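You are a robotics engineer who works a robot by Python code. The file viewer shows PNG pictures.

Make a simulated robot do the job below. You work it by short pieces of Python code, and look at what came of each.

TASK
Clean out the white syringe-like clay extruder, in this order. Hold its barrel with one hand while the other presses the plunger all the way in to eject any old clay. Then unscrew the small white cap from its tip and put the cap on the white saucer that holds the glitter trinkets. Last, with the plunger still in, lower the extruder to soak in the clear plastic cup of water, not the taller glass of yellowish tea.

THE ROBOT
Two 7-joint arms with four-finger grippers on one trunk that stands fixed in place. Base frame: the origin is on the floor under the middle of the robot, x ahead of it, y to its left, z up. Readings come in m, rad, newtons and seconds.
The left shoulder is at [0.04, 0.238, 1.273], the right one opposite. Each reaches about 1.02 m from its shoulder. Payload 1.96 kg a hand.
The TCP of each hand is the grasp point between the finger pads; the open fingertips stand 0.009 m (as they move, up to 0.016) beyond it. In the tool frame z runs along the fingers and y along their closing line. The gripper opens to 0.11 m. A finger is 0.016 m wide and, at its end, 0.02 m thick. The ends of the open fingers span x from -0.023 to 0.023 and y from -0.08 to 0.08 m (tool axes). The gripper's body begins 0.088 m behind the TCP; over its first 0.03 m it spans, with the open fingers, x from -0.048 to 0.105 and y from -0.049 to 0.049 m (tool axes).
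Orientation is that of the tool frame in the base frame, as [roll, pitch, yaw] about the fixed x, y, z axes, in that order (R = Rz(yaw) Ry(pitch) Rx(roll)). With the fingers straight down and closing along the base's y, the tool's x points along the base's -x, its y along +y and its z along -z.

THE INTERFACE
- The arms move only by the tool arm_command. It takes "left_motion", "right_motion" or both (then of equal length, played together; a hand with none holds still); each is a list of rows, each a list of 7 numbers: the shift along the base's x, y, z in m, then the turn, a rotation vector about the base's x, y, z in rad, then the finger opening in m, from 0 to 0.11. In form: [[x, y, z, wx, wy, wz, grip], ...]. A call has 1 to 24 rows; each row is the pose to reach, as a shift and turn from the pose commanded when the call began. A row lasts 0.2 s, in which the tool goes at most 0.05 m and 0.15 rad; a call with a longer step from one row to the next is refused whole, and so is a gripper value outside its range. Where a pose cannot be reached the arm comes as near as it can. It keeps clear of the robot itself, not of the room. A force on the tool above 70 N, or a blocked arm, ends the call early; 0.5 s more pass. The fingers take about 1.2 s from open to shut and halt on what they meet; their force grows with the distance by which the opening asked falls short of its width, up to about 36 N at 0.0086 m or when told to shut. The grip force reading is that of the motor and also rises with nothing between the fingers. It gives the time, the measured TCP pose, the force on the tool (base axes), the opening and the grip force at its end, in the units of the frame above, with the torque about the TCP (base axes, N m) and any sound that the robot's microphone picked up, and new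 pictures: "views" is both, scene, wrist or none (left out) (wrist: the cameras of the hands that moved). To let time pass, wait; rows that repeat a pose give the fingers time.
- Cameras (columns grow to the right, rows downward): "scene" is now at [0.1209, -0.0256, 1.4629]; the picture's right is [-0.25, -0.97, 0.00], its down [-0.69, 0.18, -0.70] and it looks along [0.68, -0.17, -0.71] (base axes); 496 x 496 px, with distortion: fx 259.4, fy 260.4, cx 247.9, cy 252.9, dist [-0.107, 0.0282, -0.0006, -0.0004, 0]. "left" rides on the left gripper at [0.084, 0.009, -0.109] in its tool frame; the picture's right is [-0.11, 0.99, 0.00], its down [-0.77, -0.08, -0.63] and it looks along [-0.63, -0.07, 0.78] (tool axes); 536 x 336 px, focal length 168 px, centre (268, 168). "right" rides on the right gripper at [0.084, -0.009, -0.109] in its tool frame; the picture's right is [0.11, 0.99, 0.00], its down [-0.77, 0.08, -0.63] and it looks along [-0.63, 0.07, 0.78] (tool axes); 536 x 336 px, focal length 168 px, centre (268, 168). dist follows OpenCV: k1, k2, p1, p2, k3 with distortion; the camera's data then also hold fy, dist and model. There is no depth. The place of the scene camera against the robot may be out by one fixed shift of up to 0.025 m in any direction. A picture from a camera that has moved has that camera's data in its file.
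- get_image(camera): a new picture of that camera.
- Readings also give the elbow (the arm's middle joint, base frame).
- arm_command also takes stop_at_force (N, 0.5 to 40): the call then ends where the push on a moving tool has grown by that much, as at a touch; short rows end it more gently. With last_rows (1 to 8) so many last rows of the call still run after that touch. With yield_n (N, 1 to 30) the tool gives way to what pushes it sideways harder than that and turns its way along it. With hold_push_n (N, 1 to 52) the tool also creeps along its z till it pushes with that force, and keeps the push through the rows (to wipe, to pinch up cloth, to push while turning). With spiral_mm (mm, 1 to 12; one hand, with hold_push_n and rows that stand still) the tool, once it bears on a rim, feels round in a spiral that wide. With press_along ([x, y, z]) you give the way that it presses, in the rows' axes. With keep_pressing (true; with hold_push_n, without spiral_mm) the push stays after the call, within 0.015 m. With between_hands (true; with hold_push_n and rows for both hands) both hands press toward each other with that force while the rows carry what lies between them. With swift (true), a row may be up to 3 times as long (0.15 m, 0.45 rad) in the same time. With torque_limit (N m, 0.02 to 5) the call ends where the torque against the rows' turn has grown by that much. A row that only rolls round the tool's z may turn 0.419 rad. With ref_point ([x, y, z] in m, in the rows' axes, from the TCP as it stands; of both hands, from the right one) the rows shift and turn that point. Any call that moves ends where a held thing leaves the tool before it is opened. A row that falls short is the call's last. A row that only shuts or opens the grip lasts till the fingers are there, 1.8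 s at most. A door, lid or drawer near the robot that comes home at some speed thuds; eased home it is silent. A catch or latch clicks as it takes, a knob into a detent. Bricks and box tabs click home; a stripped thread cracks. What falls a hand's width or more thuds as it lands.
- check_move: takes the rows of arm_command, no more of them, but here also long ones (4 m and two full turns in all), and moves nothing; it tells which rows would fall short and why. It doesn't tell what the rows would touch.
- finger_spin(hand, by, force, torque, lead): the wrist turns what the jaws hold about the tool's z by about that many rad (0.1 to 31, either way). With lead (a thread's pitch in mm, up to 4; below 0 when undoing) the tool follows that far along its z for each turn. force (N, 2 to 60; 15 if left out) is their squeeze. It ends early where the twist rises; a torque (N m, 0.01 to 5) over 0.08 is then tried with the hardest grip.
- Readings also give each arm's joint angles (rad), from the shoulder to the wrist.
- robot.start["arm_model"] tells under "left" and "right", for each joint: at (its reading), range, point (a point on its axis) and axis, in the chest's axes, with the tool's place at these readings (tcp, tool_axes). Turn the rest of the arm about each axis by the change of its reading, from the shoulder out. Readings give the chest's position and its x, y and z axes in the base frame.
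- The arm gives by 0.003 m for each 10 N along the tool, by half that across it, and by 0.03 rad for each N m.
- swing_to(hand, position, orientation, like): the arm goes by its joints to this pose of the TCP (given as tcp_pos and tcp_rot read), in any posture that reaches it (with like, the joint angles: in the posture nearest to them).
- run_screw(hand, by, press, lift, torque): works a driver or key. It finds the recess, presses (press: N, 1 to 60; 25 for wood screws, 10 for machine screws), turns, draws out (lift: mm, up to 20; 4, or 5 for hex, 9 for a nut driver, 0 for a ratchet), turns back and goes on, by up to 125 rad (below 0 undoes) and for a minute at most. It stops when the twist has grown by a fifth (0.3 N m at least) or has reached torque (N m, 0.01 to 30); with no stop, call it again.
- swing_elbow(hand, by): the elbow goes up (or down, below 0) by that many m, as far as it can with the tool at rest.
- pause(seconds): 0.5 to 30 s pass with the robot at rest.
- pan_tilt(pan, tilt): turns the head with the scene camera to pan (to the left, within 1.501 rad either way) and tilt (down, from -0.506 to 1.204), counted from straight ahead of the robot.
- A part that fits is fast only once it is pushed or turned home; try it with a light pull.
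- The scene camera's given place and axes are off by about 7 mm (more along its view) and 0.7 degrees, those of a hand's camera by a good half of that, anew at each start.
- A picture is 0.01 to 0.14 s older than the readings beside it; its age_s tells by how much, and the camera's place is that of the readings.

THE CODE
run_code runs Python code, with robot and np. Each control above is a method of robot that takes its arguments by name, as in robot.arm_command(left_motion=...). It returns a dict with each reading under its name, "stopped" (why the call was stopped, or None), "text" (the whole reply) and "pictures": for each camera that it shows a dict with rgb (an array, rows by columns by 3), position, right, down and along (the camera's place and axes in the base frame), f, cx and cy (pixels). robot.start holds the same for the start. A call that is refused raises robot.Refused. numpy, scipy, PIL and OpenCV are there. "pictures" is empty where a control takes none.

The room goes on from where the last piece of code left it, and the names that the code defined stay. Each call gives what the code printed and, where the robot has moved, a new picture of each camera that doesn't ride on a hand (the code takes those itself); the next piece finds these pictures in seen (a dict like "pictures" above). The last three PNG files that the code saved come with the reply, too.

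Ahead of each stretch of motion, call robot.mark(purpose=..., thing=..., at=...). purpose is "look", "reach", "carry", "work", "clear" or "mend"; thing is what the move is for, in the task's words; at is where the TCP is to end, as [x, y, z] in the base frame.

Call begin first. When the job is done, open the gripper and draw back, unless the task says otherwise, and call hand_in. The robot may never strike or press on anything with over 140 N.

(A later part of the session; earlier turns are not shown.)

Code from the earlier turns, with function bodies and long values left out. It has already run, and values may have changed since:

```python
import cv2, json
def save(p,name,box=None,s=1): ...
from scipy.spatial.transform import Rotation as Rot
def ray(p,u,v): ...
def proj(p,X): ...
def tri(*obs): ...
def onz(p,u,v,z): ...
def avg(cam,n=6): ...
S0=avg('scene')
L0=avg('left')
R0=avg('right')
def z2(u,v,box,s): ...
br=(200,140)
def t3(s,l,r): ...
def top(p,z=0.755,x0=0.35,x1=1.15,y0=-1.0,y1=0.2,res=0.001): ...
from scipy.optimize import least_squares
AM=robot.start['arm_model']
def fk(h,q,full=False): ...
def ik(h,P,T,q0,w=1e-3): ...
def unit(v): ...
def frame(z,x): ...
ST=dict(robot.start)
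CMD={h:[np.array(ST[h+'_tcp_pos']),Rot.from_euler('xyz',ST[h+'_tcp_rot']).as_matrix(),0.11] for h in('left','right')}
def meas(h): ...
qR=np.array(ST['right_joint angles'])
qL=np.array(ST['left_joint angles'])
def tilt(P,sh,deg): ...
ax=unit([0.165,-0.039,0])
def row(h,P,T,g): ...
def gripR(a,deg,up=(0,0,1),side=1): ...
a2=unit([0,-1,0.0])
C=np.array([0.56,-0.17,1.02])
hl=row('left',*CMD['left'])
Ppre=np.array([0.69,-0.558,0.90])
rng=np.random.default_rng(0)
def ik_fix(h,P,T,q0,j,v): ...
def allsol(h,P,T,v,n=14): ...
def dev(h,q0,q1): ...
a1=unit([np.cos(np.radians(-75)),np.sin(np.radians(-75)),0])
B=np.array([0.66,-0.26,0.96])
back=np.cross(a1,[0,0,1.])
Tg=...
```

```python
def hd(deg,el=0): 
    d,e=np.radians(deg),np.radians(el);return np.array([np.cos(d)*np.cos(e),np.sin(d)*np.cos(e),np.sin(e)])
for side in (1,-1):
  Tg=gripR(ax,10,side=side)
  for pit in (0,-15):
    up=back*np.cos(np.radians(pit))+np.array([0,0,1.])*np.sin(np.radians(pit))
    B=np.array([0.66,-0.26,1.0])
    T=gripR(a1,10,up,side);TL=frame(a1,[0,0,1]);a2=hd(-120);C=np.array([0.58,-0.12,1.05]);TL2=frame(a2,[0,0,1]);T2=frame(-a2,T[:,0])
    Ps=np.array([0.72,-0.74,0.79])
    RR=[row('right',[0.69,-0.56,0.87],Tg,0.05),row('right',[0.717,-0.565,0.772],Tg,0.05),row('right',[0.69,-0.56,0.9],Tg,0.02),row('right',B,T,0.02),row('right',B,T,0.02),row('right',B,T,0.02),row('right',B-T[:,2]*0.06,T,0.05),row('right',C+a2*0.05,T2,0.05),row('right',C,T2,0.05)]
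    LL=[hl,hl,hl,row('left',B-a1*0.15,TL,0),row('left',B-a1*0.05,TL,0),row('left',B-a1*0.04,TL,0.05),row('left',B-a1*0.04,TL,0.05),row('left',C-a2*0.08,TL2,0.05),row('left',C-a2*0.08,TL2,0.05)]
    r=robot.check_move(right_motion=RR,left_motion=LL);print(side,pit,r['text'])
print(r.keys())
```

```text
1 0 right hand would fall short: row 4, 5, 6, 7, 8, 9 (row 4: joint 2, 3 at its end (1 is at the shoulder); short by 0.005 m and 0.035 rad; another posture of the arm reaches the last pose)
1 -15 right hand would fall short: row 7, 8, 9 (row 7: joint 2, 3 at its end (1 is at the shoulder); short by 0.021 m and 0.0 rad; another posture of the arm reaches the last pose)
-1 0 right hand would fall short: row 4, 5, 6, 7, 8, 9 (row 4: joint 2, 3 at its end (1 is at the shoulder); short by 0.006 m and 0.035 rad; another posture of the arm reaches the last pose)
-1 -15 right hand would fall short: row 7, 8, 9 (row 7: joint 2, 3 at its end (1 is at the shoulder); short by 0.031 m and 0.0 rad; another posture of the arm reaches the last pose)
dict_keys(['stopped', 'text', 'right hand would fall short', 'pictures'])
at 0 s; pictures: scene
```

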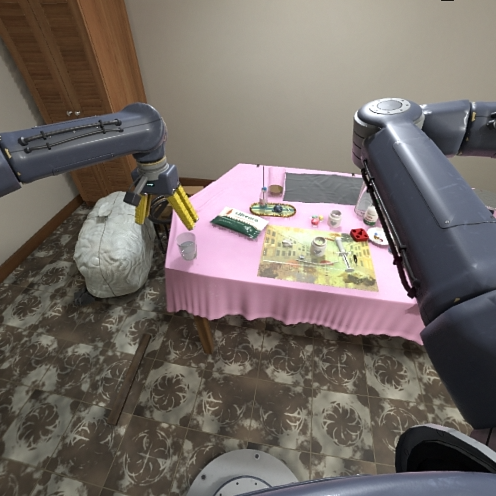

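```python
Tg=gripR(ax,9);G=np.array([0.718,-0.567,0.772]);Ppre=G-Tg[:,2]*0.10
for v in (0.9,0.7,0.6):
    q=[q for q in allsol('right',Ppre,Tg,v) if q[5]>0][0];d=dev('right',qR,q);print(q,d[0],d[1])
    if v==0.7: qpre=q;print(d[2][::2])
print(Ppre)
print('pump top',tri((L0,31,233),(R0,213.5,207)))
```

```text
[1.0059 0.1268 0.9    0.9815 1.8896 1.99   1.9108] 0.16713579690258304 0.870768834059513
[0.9365 0.1935 0.7    0.9815 2.049  2.0756 1.9718] 0.1937385871415921 0.8707688340456121
[[ 0.2669 -0.6344  1.1491]
 [ 0.3067 -0.6798  1.1601]
 [ 0.3557 -0.714   1.1684]
 [ 0.412  -0.7356  1.1704]
 [ 0.4723 -0.744   1.1627]
 [ 0.5331 -0.7393  1.1431]
 [ 0.5901 -0.7222  1.1105]
 [ 0.6389 -0.6942  1.065 ]
 [ 0.6759 -0.6569  1.0081]
 [ 0.6979 -0.6126  0.9423]
 [ 0.7028 -0.5634  0.8708]]
[0.9066 0.2319 0.6    0.9815 2.1378 2.1066 2.0127] 0.20834901479424656 0.8707688340572831
[ 0.7028 -0.5634  0.8708]
pump top (array([ 0.652, -0.774,  0.903]), [0.004, 0.004])
at 0 s; pictures: none, as the robot has not moved
```

```python
def upd(r):
    ST.update({k:v for k,v in r.items() if k not in('pictures',)});return r
def show(*hs):
    print('t',ST.get('time'),'stopped',ST.get('stopped'))
    for h in hs: print(h,*[(k,ST[h+'_'+k]) for k in('tcp_pos','tcp_rot','wrist_force','ft_torque','finger_gap','finger_force','joint angles','elbow')])
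def swing(h,P,T,q):
    r=upd(robot.swing_to(hand=h,position=list(map(float,P)),orientation=list(map(float,Rot.from_matrix(T).as_euler('xyz'))),like=list(map(float,q))))
    CMD[h][0]=np.array(P,float);CMD[h][1]=T.copy();return r
qpre=[q for q in allsol('right',Ppre,Tg,0.85) if q[5]>0][0]
robot.mark(purpose='reach',thing='clay extruder barrel',at=G.tolist())
r=swing('right',Ppre,Tg,qpre);print(r['text'])
R1=avg('right');save(R1,'r.png',s=2);save(R1,'r2.png',(190,20,350,180),6)
```

```text
Traceback (most recent call last):
  File "code10", line 10, in <module>
    qpre=[q for q in allsol('right',Ppre,Tg,0.85) if q[5]>0][0]
         ~~~~~~~~~~~~~~~~~~~~~~~~~~~~~~~~~~~~~~~~~~~~~~~~~~~^^^
IndexError: list index out of range
at 0 s; pictures: none, as the robot has not moved
```

```python
qpre,e=ik_fix('right',Ppre,Tg,np.array([1.0059,0.1268,0.9,0.9815,1.8896,1.99,1.9108]),2,0.85);print(qpre,e)
assert e<1e-3
robot.mark(purpose='reach',thing='clay extruder barrel',at=G.tolist())
r=swing('right',Ppre,Tg,qpre);print(r['text'])
R1=avg('right');save(R1,'r.png',s=2);save(R1,'r2.png',(190,20,350,180),6)
```

```text
[0.9875 0.1421 0.85   0.9815 1.9274 2.014  1.9236] 2.4630723885345165e-11
time: 2.9
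left_tcp_pos: [0.6696, 0.0415, 1.0586]
left_tcp_rot: [-3.141, 0.0, 2.727]
left_wrist_force: [0.1, 0.4, -0.4]
left_ft_torque: [0.01, -0.01, 0.0]
left_finger_gap: 0.1099
left_finger_force: 0.1
left_joint angles: [1.66, 0.269, -1.689, 1.342, 2.243, -1.81, 1.216]
left_elbow: [0.4711, 0.3232, 1.31]
right_tcp_pos: [0.7026, -0.5639, 0.8706]
right_tcp_rot: [-3.141, 0.159, 2.909]
right_wrist_force: [-0.5, 1.1, -1.3]
right_ft_torque: [0.03, 0.0, -0.01]
right_finger_gap: 0.11
right_finger_force: 0.0
right_joint angles: [0.995, 0.133, 0.876, 0.988, 1.908, 2.002, 1.916]
right_elbow: [0.418, -0.3205, 1.0535]
chest position: [-0.0006, 0.0001, 1.2733]
chest axes: [[1.0, 0.0, 0.0], [0.0, 1.0, 0.0], [0.0, 0.0, 1.0]]
head pan, tilt: [-0.248, 0.796]
at 3 s; pictures: scene, r.png, r2.png
```

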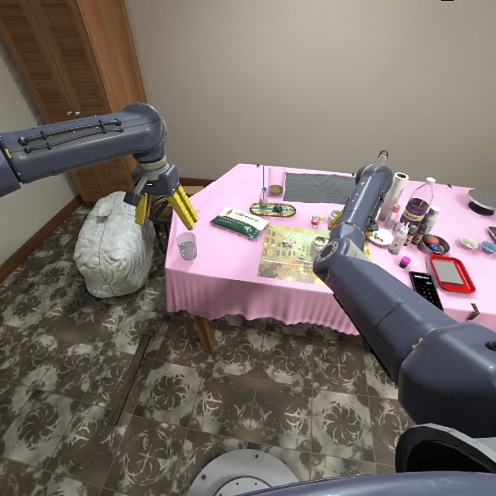

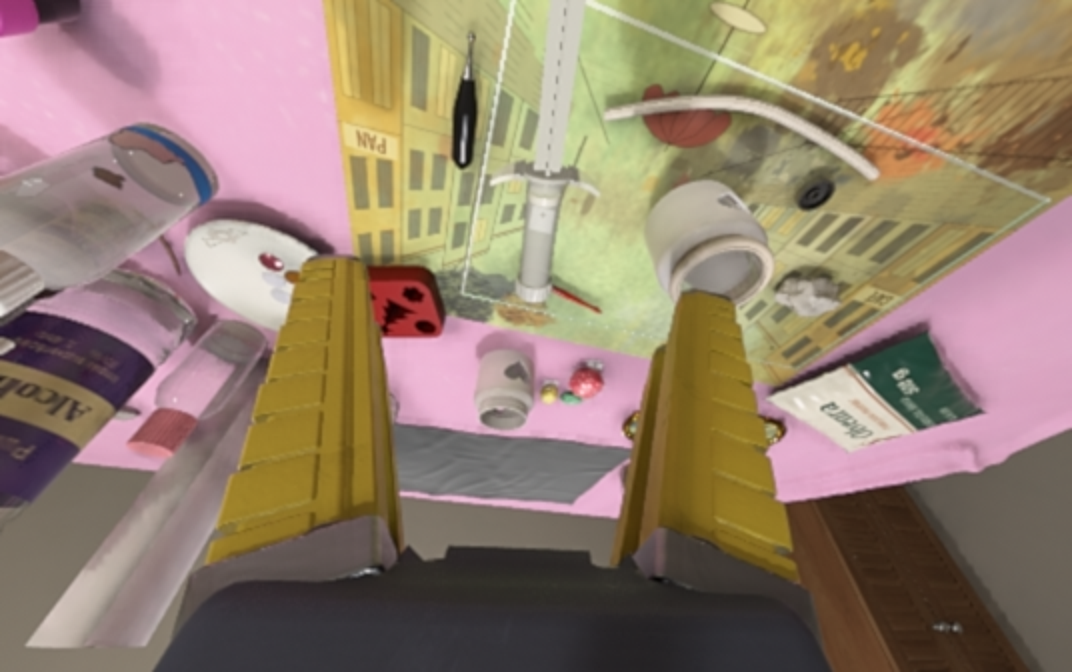

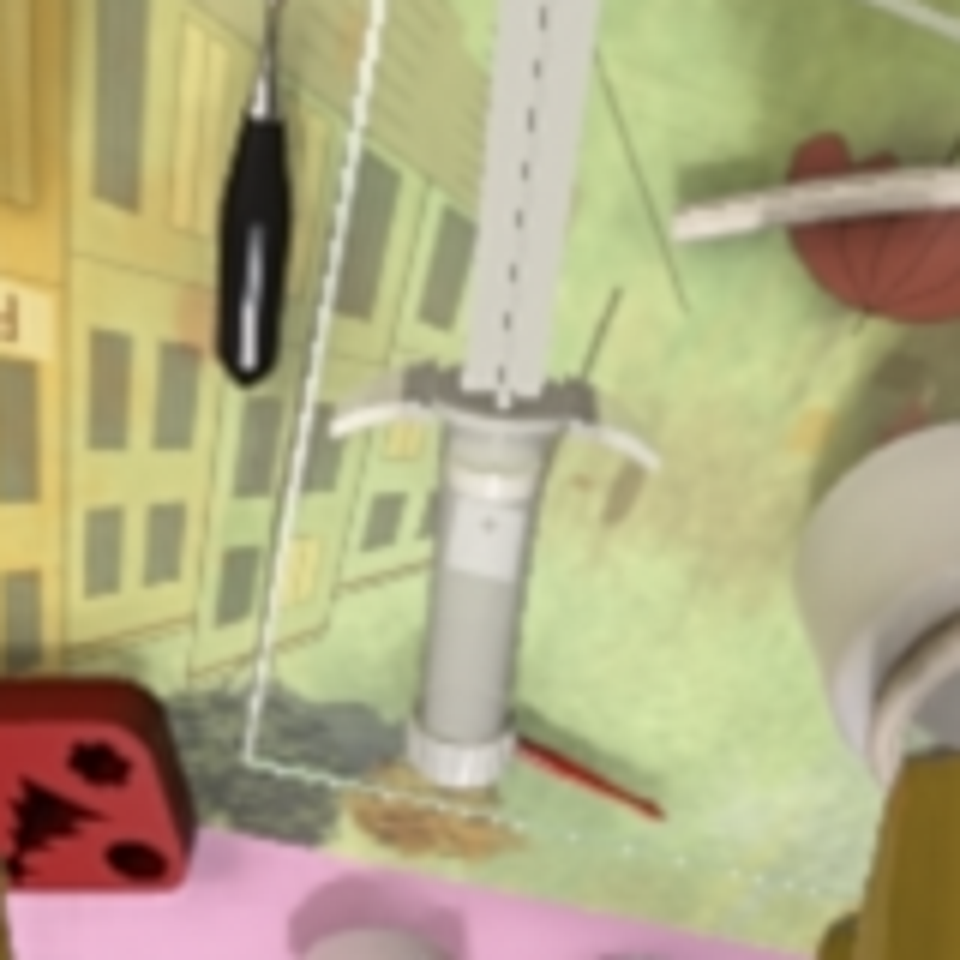

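```python
b=(190,20)
def p1(u,v): return (R1,*z2(u,v,b,6))
print('stick end',tri(p1(660,815),(R0,*z2(790,657,br,10))))
print('handle end',tri(p1(246,382),(R0,*z2(638,450,br,10))))
print('flange',tri(p1(500,400),(R0,*z2(745,490,br,10))))
print('cap',tri(p1(460,750),(R0,*z2(690,622,br,10))))
for z in (0.76,0.77,0.78):
    P={k:onz(*p1(*v),z) for k,v in dict(wl=(330,435),wr=(660,467),fl=(405,385),fr=(595,405),fc=(500,395),bl=(432,580),br=(527,590),cl=(407,742),cr=(515,752),cend=(458,775),rl=(478,200),rr=(568,210)).items()}
    n=np.linalg.norm
    print(z,'wings',n(P['wl']-P['wr']),'flange',n(P['fl']-P['fr']),'barrel',n(P['bl']-P['br']),'cap',n(P['cl']-P['cr']),'rod',n(P['rl']-P['rr']),P['fc'],(P['cl']+P['cr'])/2,P['cend'],(P['rl']+P['rr'])/2,P['wl'],P['wr'])
top(R1,0.77,0.58,0.84,-0.70,-0.42,0.00028).save('a.png')
S1=avg('scene');save(S1,'s.png',(340,160,496,320),6)
```

```text
stick end (array([ 0.8199, -0.5236,  0.7463]), [0.0011, 0.0011])
handle end (array([ 0.6812, -0.6088,  0.7546]), [0.0012, 0.0012])
flange (array([ 0.6865, -0.5604,  0.7671]), [0.0039, 0.0039])
cap (array([ 0.7691, -0.5769,  0.7704]), [0.0018, 0.0018])
0.76 wings 0.06827239783209196 flange 0.03776540293392251 barrel 0.021852418815459008 cap 0.028645394511272845 rod 0.015760839255450677 [ 0.687  -0.5569  0.76  ] [ 0.7751 -0.5766  0.76  ] [ 0.7847 -0.5787  0.76  ] [ 0.6557 -0.5496  0.76  ] [ 0.6907 -0.5922  0.76  ] [ 0.7053 -0.5255  0.76  ]
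0.77 wings 0.0649582037625729 flange 0.03593213094683887 barrel 0.02079162178558247 cap 0.027254841379657644 rod 0.01499574997120545 [ 0.683  -0.5565  0.77  ] [ 0.7668 -0.5752  0.77  ] [ 0.776  -0.5773  0.77  ] [ 0.6532 -0.5495  0.77  ] [ 0.6865 -0.59    0.77  ] [ 0.7005 -0.5266  0.77  ]
0.78 wings 0.06164400969305393 flange 0.034098858959755236 barrel 0.019730824755705825 cap 0.025864288248042495 rod 0.014230660686960226 [ 0.679  -0.5561  0.78  ] [ 0.7586 -0.5738  0.78  ] [ 0.7672 -0.5758  0.78  ] [ 0.6508 -0.5495  0.78  ] [ 0.6824 -0.5879  0.78  ] [ 0.6956 -0.5277  0.78  ]
at 3 s; pictures: a.png, s.png
```

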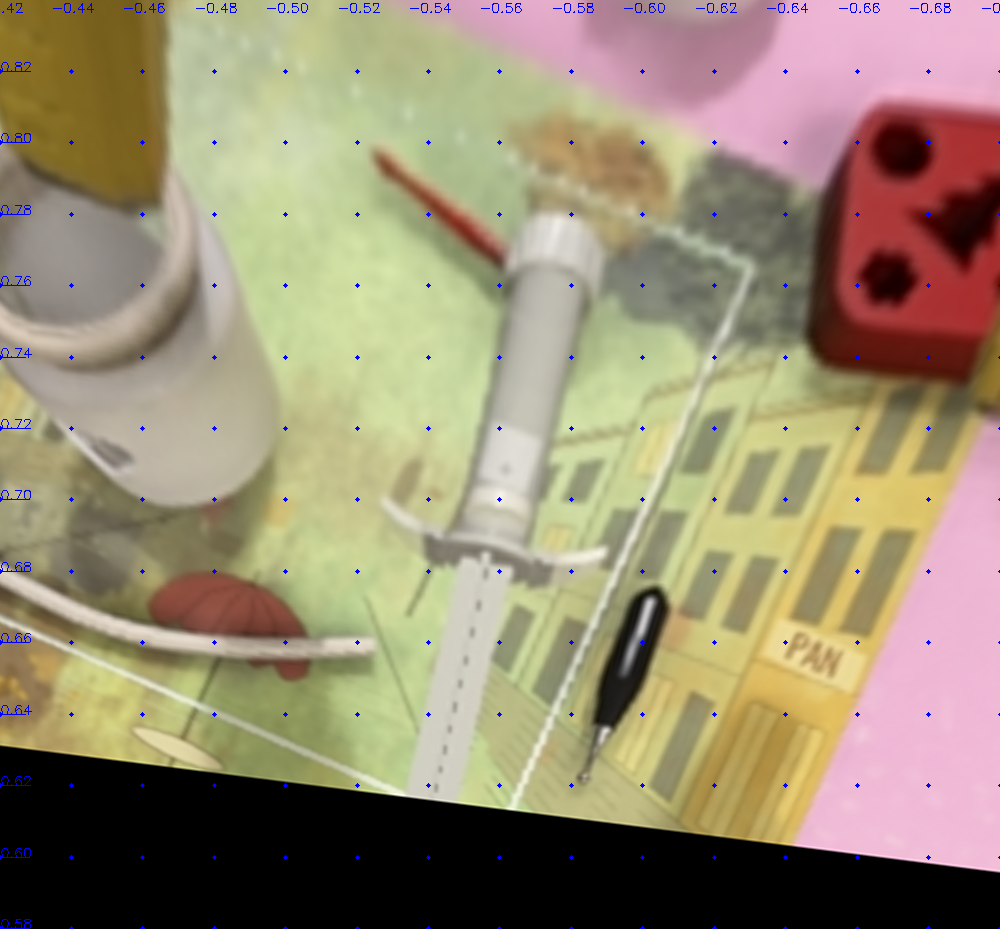

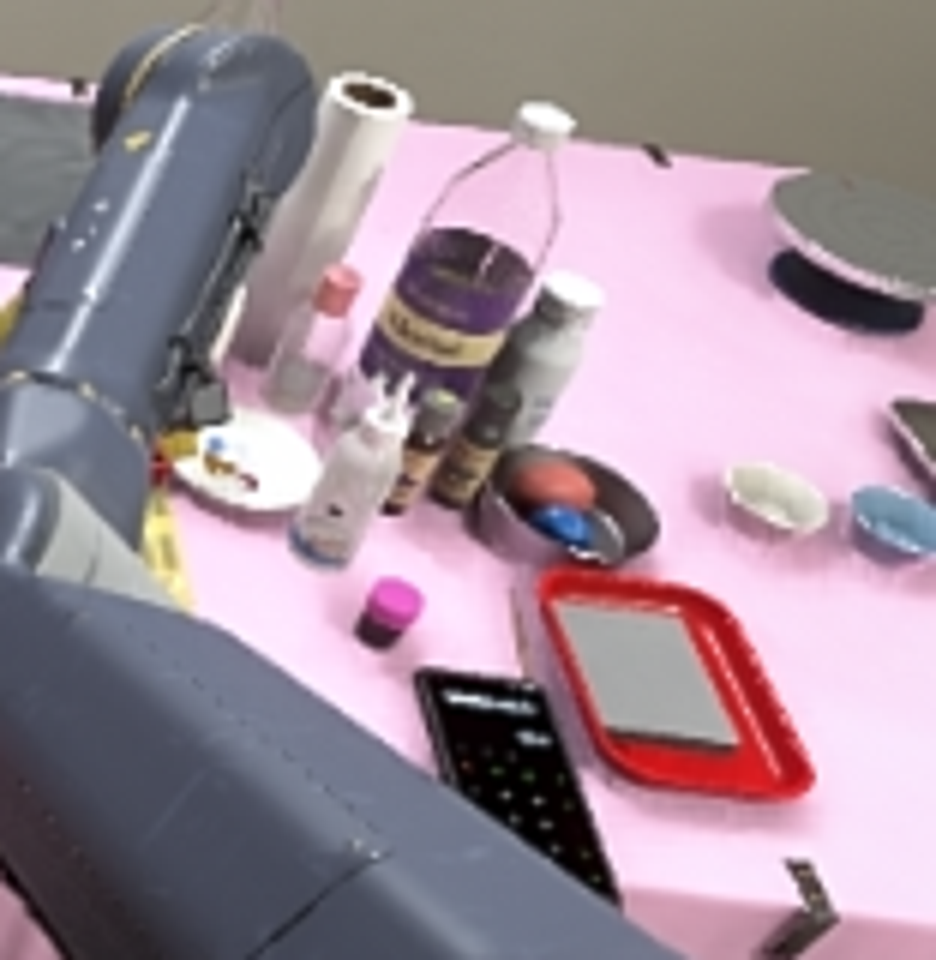

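```python
def mk(h,wps,n=None,v=0.03,w=0.10,ease=True):
    # wps: list of (P,T,g); smooth rows through them
    from scipy.interpolate import PchipInterpolator
    from scipy.spatial.transform import Slerp
    W=[tuple(CMD[h])]+[(np.array(p,float),t,g) for p,t,g in wps]
    c=[0]
    for a,b in zip(W[:-1],W[1:]):
        c.append(c[-1]+max(np.linalg.norm(b[0]-a[0])/v,Rot.from_matrix(b[1]@a[1].T).magnitude()/w,abs(b[2]-a[2])/0.02,0.5))
    if n is None: n=int(np.ceil(c[-1]))+(1 if ease else 0)
    u=np.arange(1,n+1)/n
    if ease: u=0.5*u+0.5*(3*u*u-2*u**3)
    s=np.clip(u*c[-1],0,c[-1])
    P=PchipInterpolator(c,np.array([x[0] for x in W]))(s);T=Slerp(c,Rot.from_matrix([x[1] for x in W]))(s).as_matrix();g=np.interp(s,c,[x[2] for x in W])
    return [(P[i],T[i],float(g[i])) for i in range(n)]
def play(left=None,right=None,check=False,**kw):
    D={h:p for h,p in(('left',left),('right',right)) if p is not None};N=len(list(D.values())[0])
    for i in range(0,N,24):
        a={h+'_motion':[[float(x) for x in row(h,*w)] for w in p[i:i+24]] for h,p in D.items()}
        if check: return robot.check_move(**a)['text']
        r=upd(robot.arm_command(**a,**kw))
        for h,p in D.items():
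            w=p[i:i+24][-1]
            CMD[h]=[w[0].copy(),w[1].copy(),w[2]] if not r['stopped'] else [*meas(h),w[2]]
        if r['stopped']: break
    return r
F0=np.array([0.6845,-0.5567,0.767]);ax=unit([0.0838,-0.0187,0]);Tg=gripR(ax,9)
G=F0+ax*0.050;G[2]=0.766;print(G)
print(robot.check_move(right_motion=[row('right',G,Tg,0.05)])['text'])
print(robot.check_move(right_motion=[row('right',G,gripR(ax,12),0.05)])['text'])
Tg=gripR(ax,11)
r=play(right=mk('right',[(G-Tg[:,2]*0.04,Tg,0.05)],v=0.02));show('right')
R2=avg('right');save(R2,'r.png',s=2)
```

```text
[ 0.7333 -0.5676  0.766 ]
every row is in reach
every row is in reach
t 4.4 stopped None
right ('tcp_pos', [0.7271, -0.5652, 0.8059]) ('tcp_rot', [3.14, 0.191, 2.918]) ('wrist_force', [-0.5, 0.3, 0.3]) ('ft_torque', [-0.03, 0.04, -0.01]) ('finger_gap', 0.0514) ('finger_force', 3.1) ('joint angles', [1.005, 0.178, 0.944, 0.731, 2.051, 1.672, 2.124]) ('elbow', [0.4133, -0.3417, 1.0608])
at 4 s; pictures: scene, r.png
```

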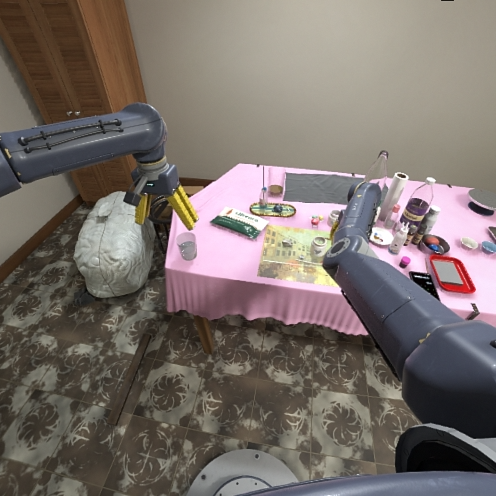

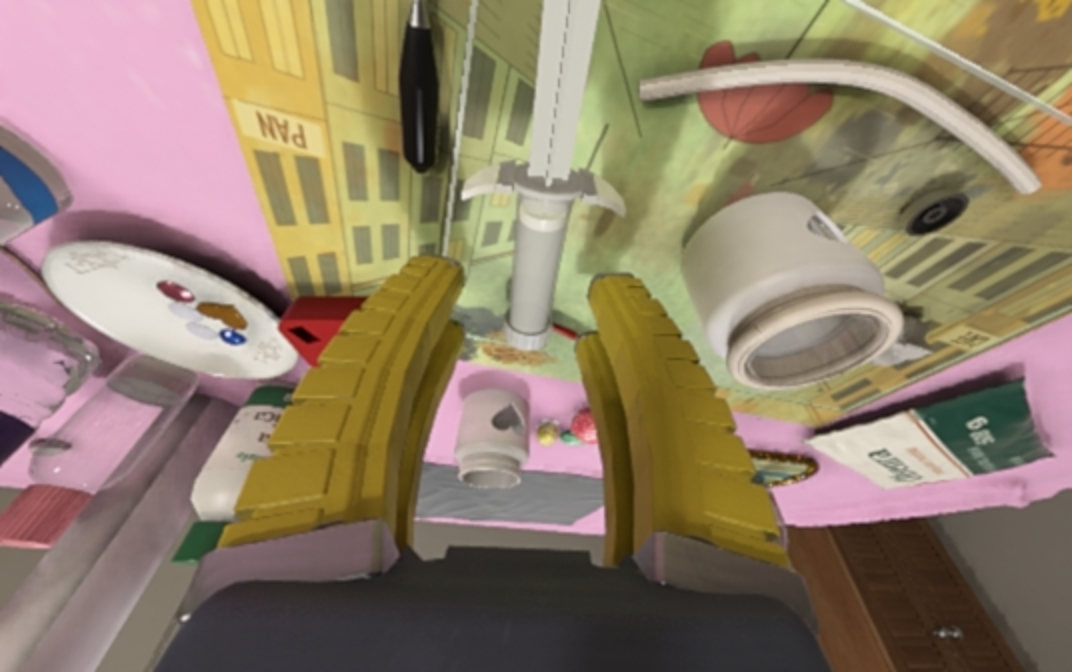

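```python
def ncc(pa,pb,z,reg):
    A=np.asarray(top2(pa,z,*reg),float).mean(2);B_=np.asarray(top2(pb,z,*reg),float).mean(2)
    A=A-cv2.GaussianBlur(A,(0,0),8);B_=B_-cv2.GaussianBlur(B_,(0,0),8)
    return (A*B_).sum()/np.sqrt((A*A).sum()*(B_*B_).sum())
def plane(p,O,e1,e2,r1,r2,res):
    a=np.arange(*r1,res);b=np.arange(*r2,res);P=np.array(O)+a[None,:,None]*np.array(e1)+b[:,None,None]*np.array(e2)
    d=P-p['position'];zz=d@p['along'];x=d@p['right']/zz;y=d@p['down']/zz
    if 'dist' in p:
        k1,k2=p['dist'][:2];r2_=x*x+y*y;s=1+k1*r2_+k2*r2_*r2_;x,y=x*s,y*s
    u=p['cx']+p['f']*x;v=p['cy']+p.get('fy',p['f'])*y
    return cv2.remap(np.asarray(p['rgb']).astype(np.uint8),u.astype(np.float32),v.astype(np.float32),cv2.INTER_CUBIC)
def top2(p,z,x0,x1,y0,y1): return plane(p,[0,0,z],[1,0,0],[0,1,0],(x0,x1),(y0,y1),0.0005)
zs=np.arange(0.735,0.77,0.001)
for reg in ((0.65,0.73,-0.67,-0.62),(0.65,0.69,-0.545,-0.53)):
    c=[ncc(R1,R2,z,reg) for z in zs];print(zs[np.argmax(c)],max(c))
c=[ncc(R0,R1,z,(0.65,0.73,-0.67,-0.62)) for z in zs];print(zs[np.argmax(c)],max(c))
save(R2,'r.png',(205,60,335,190),8)
save(R2,'r2.png',(10,105,160,205),7)
save(R1,'r3.png',(80,95,170,175),10)
```

```text
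0.764 0.7835629874661508
0.743 0.7108172493889955
0.752 0.6435450844688947
at 4 s; pictures: r.png, r2.png, r3.png
```

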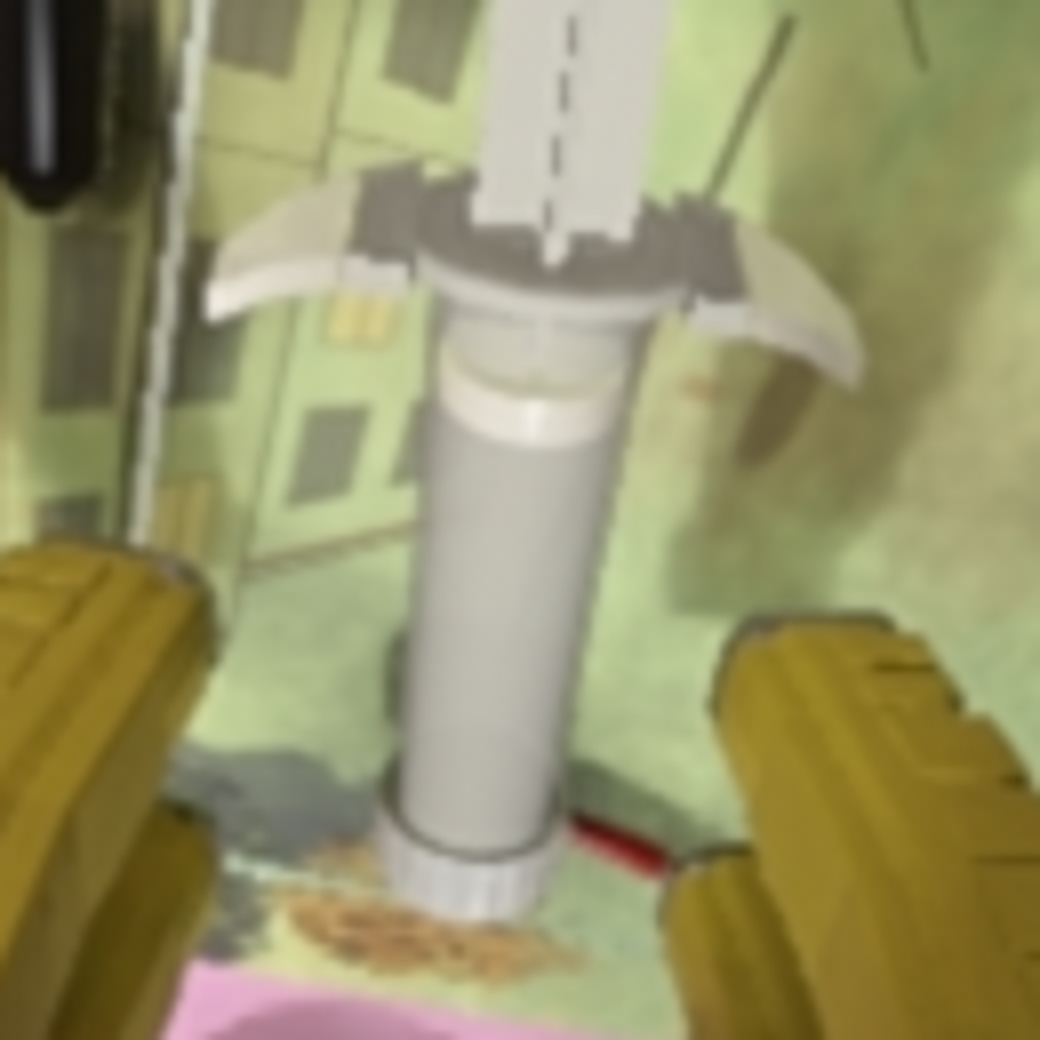

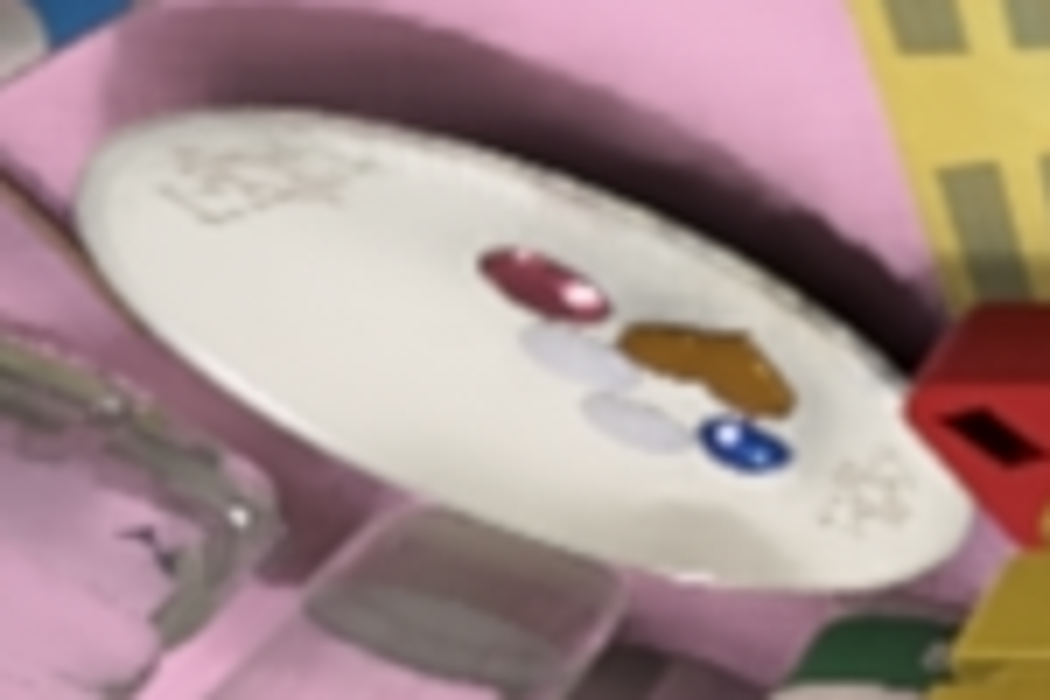

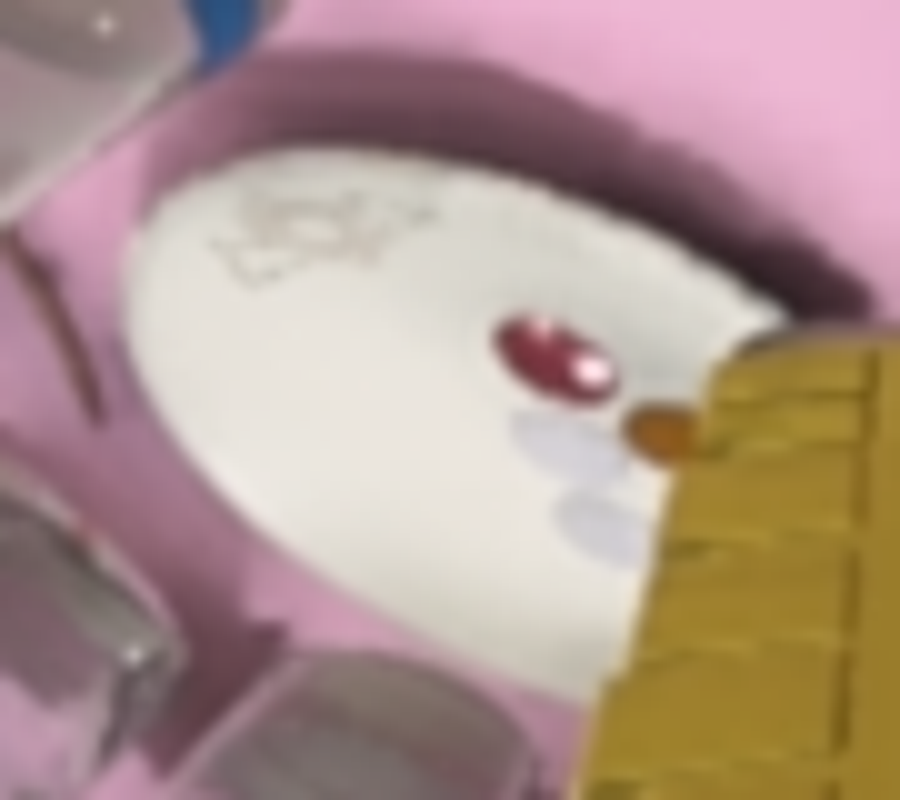

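```python
reg=(0.50,0.94,-0.72,-0.20)
def ortho(p,z=0.752,res=0.001): return plane(p,[0,0,z],[1,0,0],[0,1,0],reg[:2],reg[2:],res)
def hp(im,s):
    im=im.astype(np.float32);return cv2.GaussianBlur(im,(0,0),s)-cv2.GaussianBlur(im,(0,0),10)
IM={'R0':R0,'R1':R1,'R2':R2,'S0':S0,'L0':L0}
mat=np.array([[0.675,-0.21],[0.502,-0.597],[0.77,-0.715],[0.94,-0.33]],np.float32)
def segd(p,a,b):
    a,b,p=map(np.array,(a,b,p));t=np.clip((p-a)@(b-a)/((b-a)@(b-a)),0,1);return np.linalg.norm(p-a-t*(b-a))
obst=[((0.60,-0.538),(0.80,-0.582),0.035),((0.73,-0.465),(0.83,-0.44),0.055),((0.73,-0.465),(0.80,-0.50),0.04),((0.78,-0.68),(0.80,-0.69),0.05),((0.69,-0.59),(0.71,-0.52),0.022),((0.665,-0.53),(0.68,-0.42),0.018),((0.81,-0.37),(0.811,-0.37),0.035)]
O={k:ortho(p) for k,p in IM.items()}
matches=[]
for a,b_,sa,sb,hw in(('R1','R2',0.8,1.0,12),('R1','R0',2.2,0.6,18),('R1','S0',2.2,0.6,18),('S0','L0',1,1,20),('S0','R0',1,1,20),('R1','L0',2.5,0.6,18)):
    A=hp(O[a],sa);B_=hp(O[b_],sb);k=0;sr=8 if b_=='R2' else 36
    for x in np.arange(0.53,0.92,0.014):
        for y in np.arange(-0.70,-0.22,0.014):
            if cv2.pointPolygonTest(mat,(float(x),float(y)),True)<0.004 or any(segd((x,y),s,e)<d for s,e,d in obst): continue
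            ok=True
            for nme in(a,b_):
                uv=proj(IM[nme],[x,y,0.752]);ok&=(12<uv[0]<520 and 14<uv[1]<330)
            if not ok: continue
            j=int(round((x-reg[0])/.001));i=int(round((y-reg[2])/.001))
            T_=A[i-hw:i+hw+1,j-hw:j+hw+1];i0=max(i-hw-sr,0);j0=max(j-hw-sr,0);W=B_[i0:i+hw+sr+1,j0:j+hw+sr+1]
            if T_.shape[:2]!=(2*hw+1,2*hw+1) or T_.std()<3: continue
            g=T_.mean(2);gx,gy=np.gradient(g);ev=np.linalg.eigvalsh(np.cov(gx.ravel(),gy.ravel()))
            if ev[0]/ev[1]<0.15: continue
            c=cv2.matchTemplate(W,T_,cv2.TM_CCOEFF_NORMED);ii,jj=np.unravel_index(c.argmax(),c.shape)
            if c.max()<(0.85 if b_=='R2' else 0.75) or ii in(0,c.shape[0]-1) or jj in(0,c.shape[1]-1): continue
            di=0.5*(c[ii-1,jj]-c[ii+1,jj])/(c[ii-1,jj]-2*c[ii,jj]+c[ii+1,jj]);dj=0.5*(c[ii,jj-1]-c[ii,jj+1])/(c[ii,jj-1]-2*c[ii,jj]+c[ii,jj+1])
            Pa=[reg[0]+j*.001,reg[2]+i*.001,0.752];Pb=[reg[0]+(j0+jj+dj+hw)*.001,reg[2]+(i0+ii+di+hw)*.001,0.752]
            matches.append((a,proj(IM[a],Pa),b_,proj(IM[b_],Pb)));k+=1
    print(a,b_,k)
def corr(p,e):
    M=np.c_[p['right'],p['down'],p['along']];M2=M@Rot.from_rotvec(e[3:]).as_matrix();q=dict(p)
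    q['position']=p['position']+M@e[:3];q['right'],q['down'],q['along']=M2.T;return q
names=list(IM)
def cams(x): return {k:corr(IM[k],x[1+6*'RLS'.index(k[0]):][:6]+x[19+6*i:][:6]) for i,k in enumerate(names)}
sig=np.r_[[.003]*3,[.005]*3,[.003]*3,[.005]*3,[.012]*3,[.009]*3,([.0003]*3+[.001]*3)*len(names)]
def res(x):
    C_=cams(x);r=[(proj(C_[b],onz(C_[a],*ua,x[0]))-ub)/0.4 for a,ua,b,ub in matches]
    r=np.concatenate(r);r=np.sign(r)*np.sqrt(np.log1p(r*r))
    return np.r_[r,x[1:]/sig]
s=least_squares(res,np.r_[0.752,np.zeros(len(sig))],x_scale=np.r_[0.005,sig]);X=s.x
cov=np.linalg.inv(s.jac.T@s.jac);print('z',X[0],np.sqrt(cov[0,0]));print(X[1:].reshape(-1,6));print(np.sqrt(np.diag(cov))[1:19].reshape(-1,6),np.median(np.abs(s.fun)))
CC=cams(X);E={'right':X[1:7],'left':X[7:13],'scene':X[13:19]}
def q1(u,v): return (CC['R1'],*z2(u,v,(190,20),6))
def q2(u,v): return (CC['R2'],*z2(u,v,(205,60),8))
print('wl',tri(q1(332,432),q2(210,310)),'wr',tri(q1(658,466),q2(855,380)))
for z in(0.764,0.769):
    print([onz(*q2(*u),z) for u in((420,215),(690,250),(378,820),(567,835),(412,600),(597,620))])
```

```text
R1 R2 56
R1 R0 66
R1 S0 94
S0 L0 145
S0 R0 164
R1 L0 22
z 0.7613856086493963 0.0024335630236051752
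[[ 0.0027 -0.0003 -0.0002 -0.0054  0.0065 -0.0014]
 [-0.0001  0.0015  0.0035  0.002   0.0006 -0.0072]
 [ 0.0147  0.0027 -0.0067  0.0056 -0.0008 -0.0018]
 [ 0.0001  0.     -0.0001 -0.0001  0.0005 -0.0009]
 [-0.0003 -0.0005  0.      0.0014 -0.0012 -0.0001]
 [ 0.0002  0.0005  0.0001 -0.0015  0.0009  0.0009]
 [ 0.      0.     -0.      0.0001 -0.     -0.    ]
 [-0.      0.      0.      0.0001  0.     -0.0003]]
[[0.002  0.0022 0.0022 0.0014 0.0016 0.0018]
 [0.0023 0.0023 0.0023 0.002  0.0024 0.0021]
 [0.0027 0.0028 0.0027 0.0022 0.0024 0.0018]] 0.21276836154359796
wl (array([ 0.6816, -0.5837,  0.782 ]), [0.0001, 0.0001]) wr (array([ 0.6967, -0.5248,  0.7781]), [0.0002, 0.0002])
[array([ 0.6832, -0.5659,  0.764 ]), array([ 0.6894, -0.5396,  0.764 ]), array([ 0.7704, -0.5865,  0.764 ]), array([ 0.7764, -0.5588,  0.764 ]), array([ 0.7301, -0.5746,  0.764 ]), array([ 0.7356, -0.5517,  0.764 ])]
[array([ 0.681 , -0.5652,  0.769 ]), array([ 0.687, -0.54 ,  0.769]), array([ 0.7649, -0.5851,  0.769 ]), array([ 0.7707, -0.5584,  0.769 ]), array([ 0.7261, -0.5736,  0.769 ]), array([ 0.7314, -0.5516,  0.769 ])]
at 4 s; pictures: none, as the robot has not moved
```

```python
z=0.774
fl,fr,cl,cr,bl_,br_=[onz(*q2(*u),z) for u in((420,215),(690,250),(378,812),(567,827),(412,600),(597,620))]
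F0=(fl+fr)/2;C0=(cl+cr)/2;ax=unit(C0-F0);n=np.linalg.norm
print(F0,C0,ax,n(C0-F0),n(fl-fr),n(cl-cr),n(bl_-br_))
Tg=gripR(ax,9);G=F0+ax*0.046-Tg[:,2]*0.0078;print(G)
r=play(right=mk('right',[(G,Tg,0.044)],n=3),stop_at_force=5);show('right')
def pic(c,n=5): return corr(avg(c,n),E[c])
R3=pic('right');save(R3,'r.png',(170,0,370,220),4.5)
```

```text
[ 0.6817 -0.5524  0.774 ] [ 0.7606 -0.5706  0.774 ] [ 0.9745 -0.2243  0.    ] 0.08098386963341545 0.02492687027663573 0.026063871275216182 0.021710683864642425
[ 0.7253 -0.5625  0.7817]
t 5.7 stopped None
right ('tcp_pos', [0.7248, -0.5627, 0.783]) ('tcp_rot', [3.14, 0.16, 2.916]) ('wrist_force', [-0.3, 1.0, 1.9]) ('ft_torque', [-0.01, 0.06, 0.01]) ('finger_gap', 0.0444) ('finger_force', 4.0) ('joint angles', [1.012, 0.208, 0.955, 0.62, 2.056, 1.602, 2.192]) ('elbow', [0.4113, -0.3559, 1.0628])
at 6 s; pictures: scene, r.png
```

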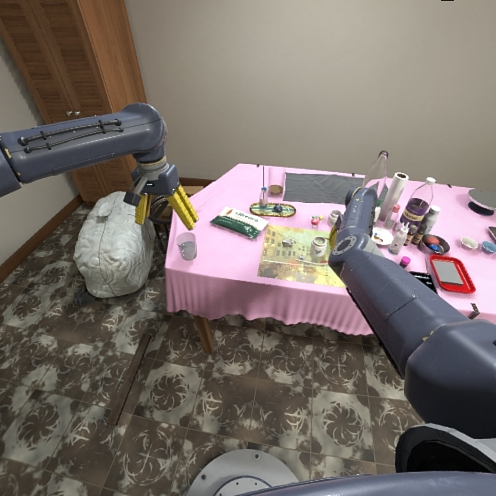

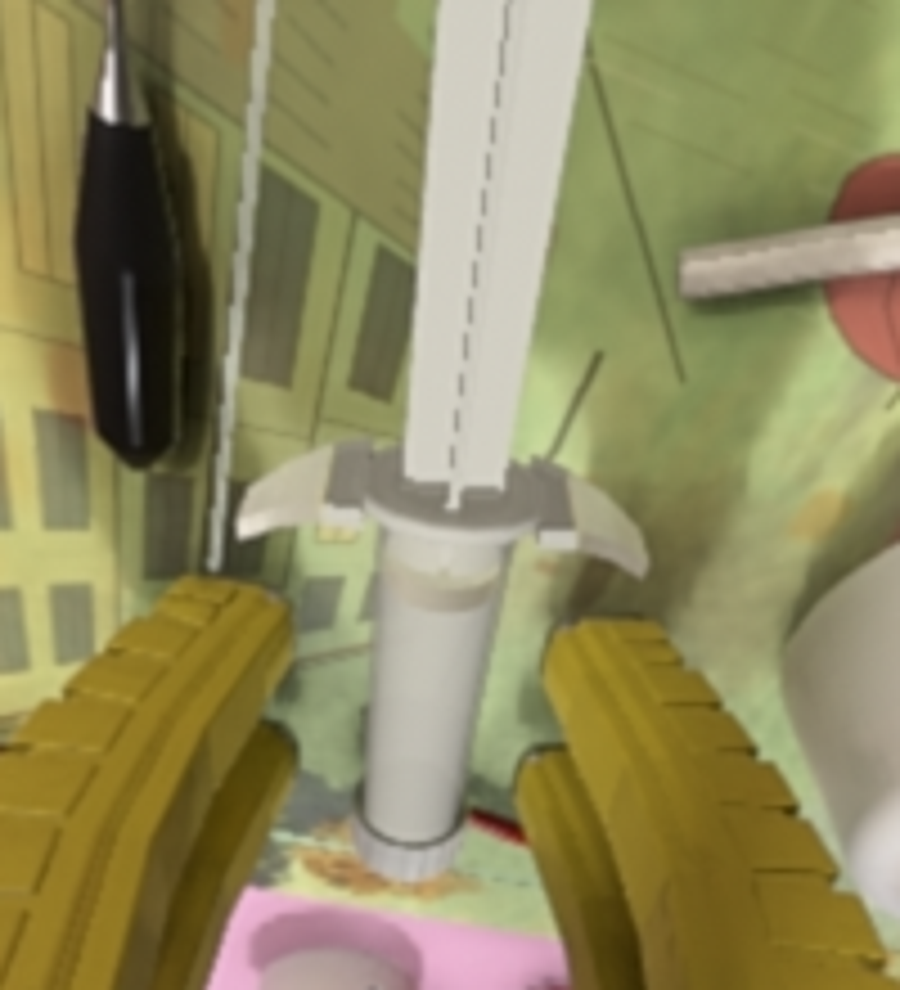

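```python
IM['R3']=avg('right');O['R3']=ortho(IM['R3'],0.76);O['R1']=ortho(R1,0.76);O['R2']=ortho(R2,0.76)
for a,b_,sa,sb,hw in(('R1','R3',0.8,1.1,10),('R2','R3',0.8,0.9,10)):
    A=hp(O[a],sa);B_=hp(O[b_],sb);k=0;sr=7
    for x in np.arange(0.6,0.8,0.01):
        for y in np.arange(-0.70,-0.3,0.01):
            if cv2.pointPolygonTest(mat,(float(x),float(y)),True)<0.004 or any(segd((x,y),s_,e)<d for s_,e,d in obst+[((0.62,-0.583),(0.675,-0.605),0.016)]): continue
            if not all(12<uv[0]<520 and 14<uv[1]<330 for uv in[proj(IM[m],[x,y,0.76]) for m in(a,b_)]): continue
            j=int(round((x-reg[0])/.001));i=int(round((y-reg[2])/.001))
            T_=A[i-hw:i+hw+1,j-hw:j+hw+1];i0=max(i-hw-sr,0);j0=max(j-hw-sr,0);W=B_[i0:i+hw+sr+1,j0:j+hw+sr+1]
            if T_.std()<3: continue
            gx,gy=np.gradient(T_.mean(2));ev=np.linalg.eigvalsh(np.cov(gx.ravel(),gy.ravel()))
            if ev[0]/ev[1]<0.15: continue
            c=cv2.matchTemplate(W,T_,cv2.TM_CCOEFF_NORMED);ii,jj=np.unravel_index(c.argmax(),c.shape)
            if c.max()<0.85 or ii in(0,c.shape[0]-1) or jj in(0,c.shape[1]-1): continue
            di=0.5*(c[ii-1,jj]-c[ii+1,jj])/(c[ii-1,jj]-2*c[ii,jj]+c[ii+1,jj]);dj=0.5*(c[ii,jj-1]-c[ii,jj+1])/(c[ii,jj-1]-2*c[ii,jj]+c[ii,jj+1])
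            matches.append((a,proj(IM[a],[reg[0]+j*.001,reg[2]+i*.001,0.76]),b_,proj(IM[b_],[reg[0]+(j0+jj+dj+hw)*.001,reg[2]+(i0+ii+di+hw)*.001,0.76])));k+=1
    print(k)
names=list(IM);sig=np.r_[sig,[.0003]*3+[.001]*3]
s=least_squares(res,np.r_[X,np.zeros(6)],x_scale=np.r_[0.005,sig]);X=s.x
cov=np.linalg.inv(s.jac.T@s.jac);print('z',X[0],np.sqrt(cov[0,0]));print(X[1:].reshape(-1,6))
CC=cams(X);E={'right':X[1:7],'left':X[7:13],'scene':X[13:19]}
def q3(u,v): return (CC['R3'],*z2(u,v,(170,0),4.5))
print('wl',tri(q1(332,432),q2(210,310),q3(238,532)),'wr',tri(q1(658,466),q2(855,380),q3(644,572)))
print(robot.get_image(camera='right')['text'][:600])
```

```text
60
75
z 0.7605575274329052 0.002377622351699557
[[ 0.0027 -0.0008  0.0005 -0.0063  0.0065 -0.0018]
 [ 0.0006  0.0017  0.0037  0.0022  0.001  -0.007 ]
 [ 0.0151  0.0029 -0.0069  0.0058 -0.0017 -0.0016]
 [ 0.0001  0.     -0.0001  0.      0.0004 -0.0007]
 [-0.0002 -0.0004  0.0002  0.0011 -0.0012  0.0007]
 [ 0.0006  0.0008  0.0001 -0.0013 -0.0002  0.0015]
 [ 0.      0.     -0.      0.0001 -0.     -0.    ]
 [ 0.      0.      0.      0.0001  0.     -0.0003]
 [-0.0005 -0.0004 -0.0002 -0.      0.0013 -0.0016]]
wl (array([ 0.6824, -0.5837,  0.7808]), [0.0002, 0.0001, 0.0001]) wr (array([ 0.6958, -0.5251,  0.7803]), [0.0002, 0.0003, 0.0001])
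taken
at 6 s; pictures: none, as the robot has not moved
```

```python
G2=G-[0,0,0.002]
r=play(right=[(G2,Tg,0.03),(G2,Tg,0.012),(G2,Tg,0.012)]);show('right')
R4=pic('right');save(R4,'r.png',(170,0,370,220),4.5)
```

```text
t 8.0 stopped None
right ('tcp_pos', [0.7241, -0.5617, 0.7809]) ('tcp_rot', [-3.138, 0.164, 2.913]) ('wrist_force', [0.1, 0.4, 4.4]) ('ft_torque', [-0.06, -0.03, 0.02]) ('finger_gap', 0.0198) ('finger_force', 28.5) ('joint angles', [1.009, 0.204, 0.956, 0.625, 2.054, 1.597, 2.197]) ('elbow', [0.4118, -0.3526, 1.0634])
at 8 s; pictures: scene, r.png
```

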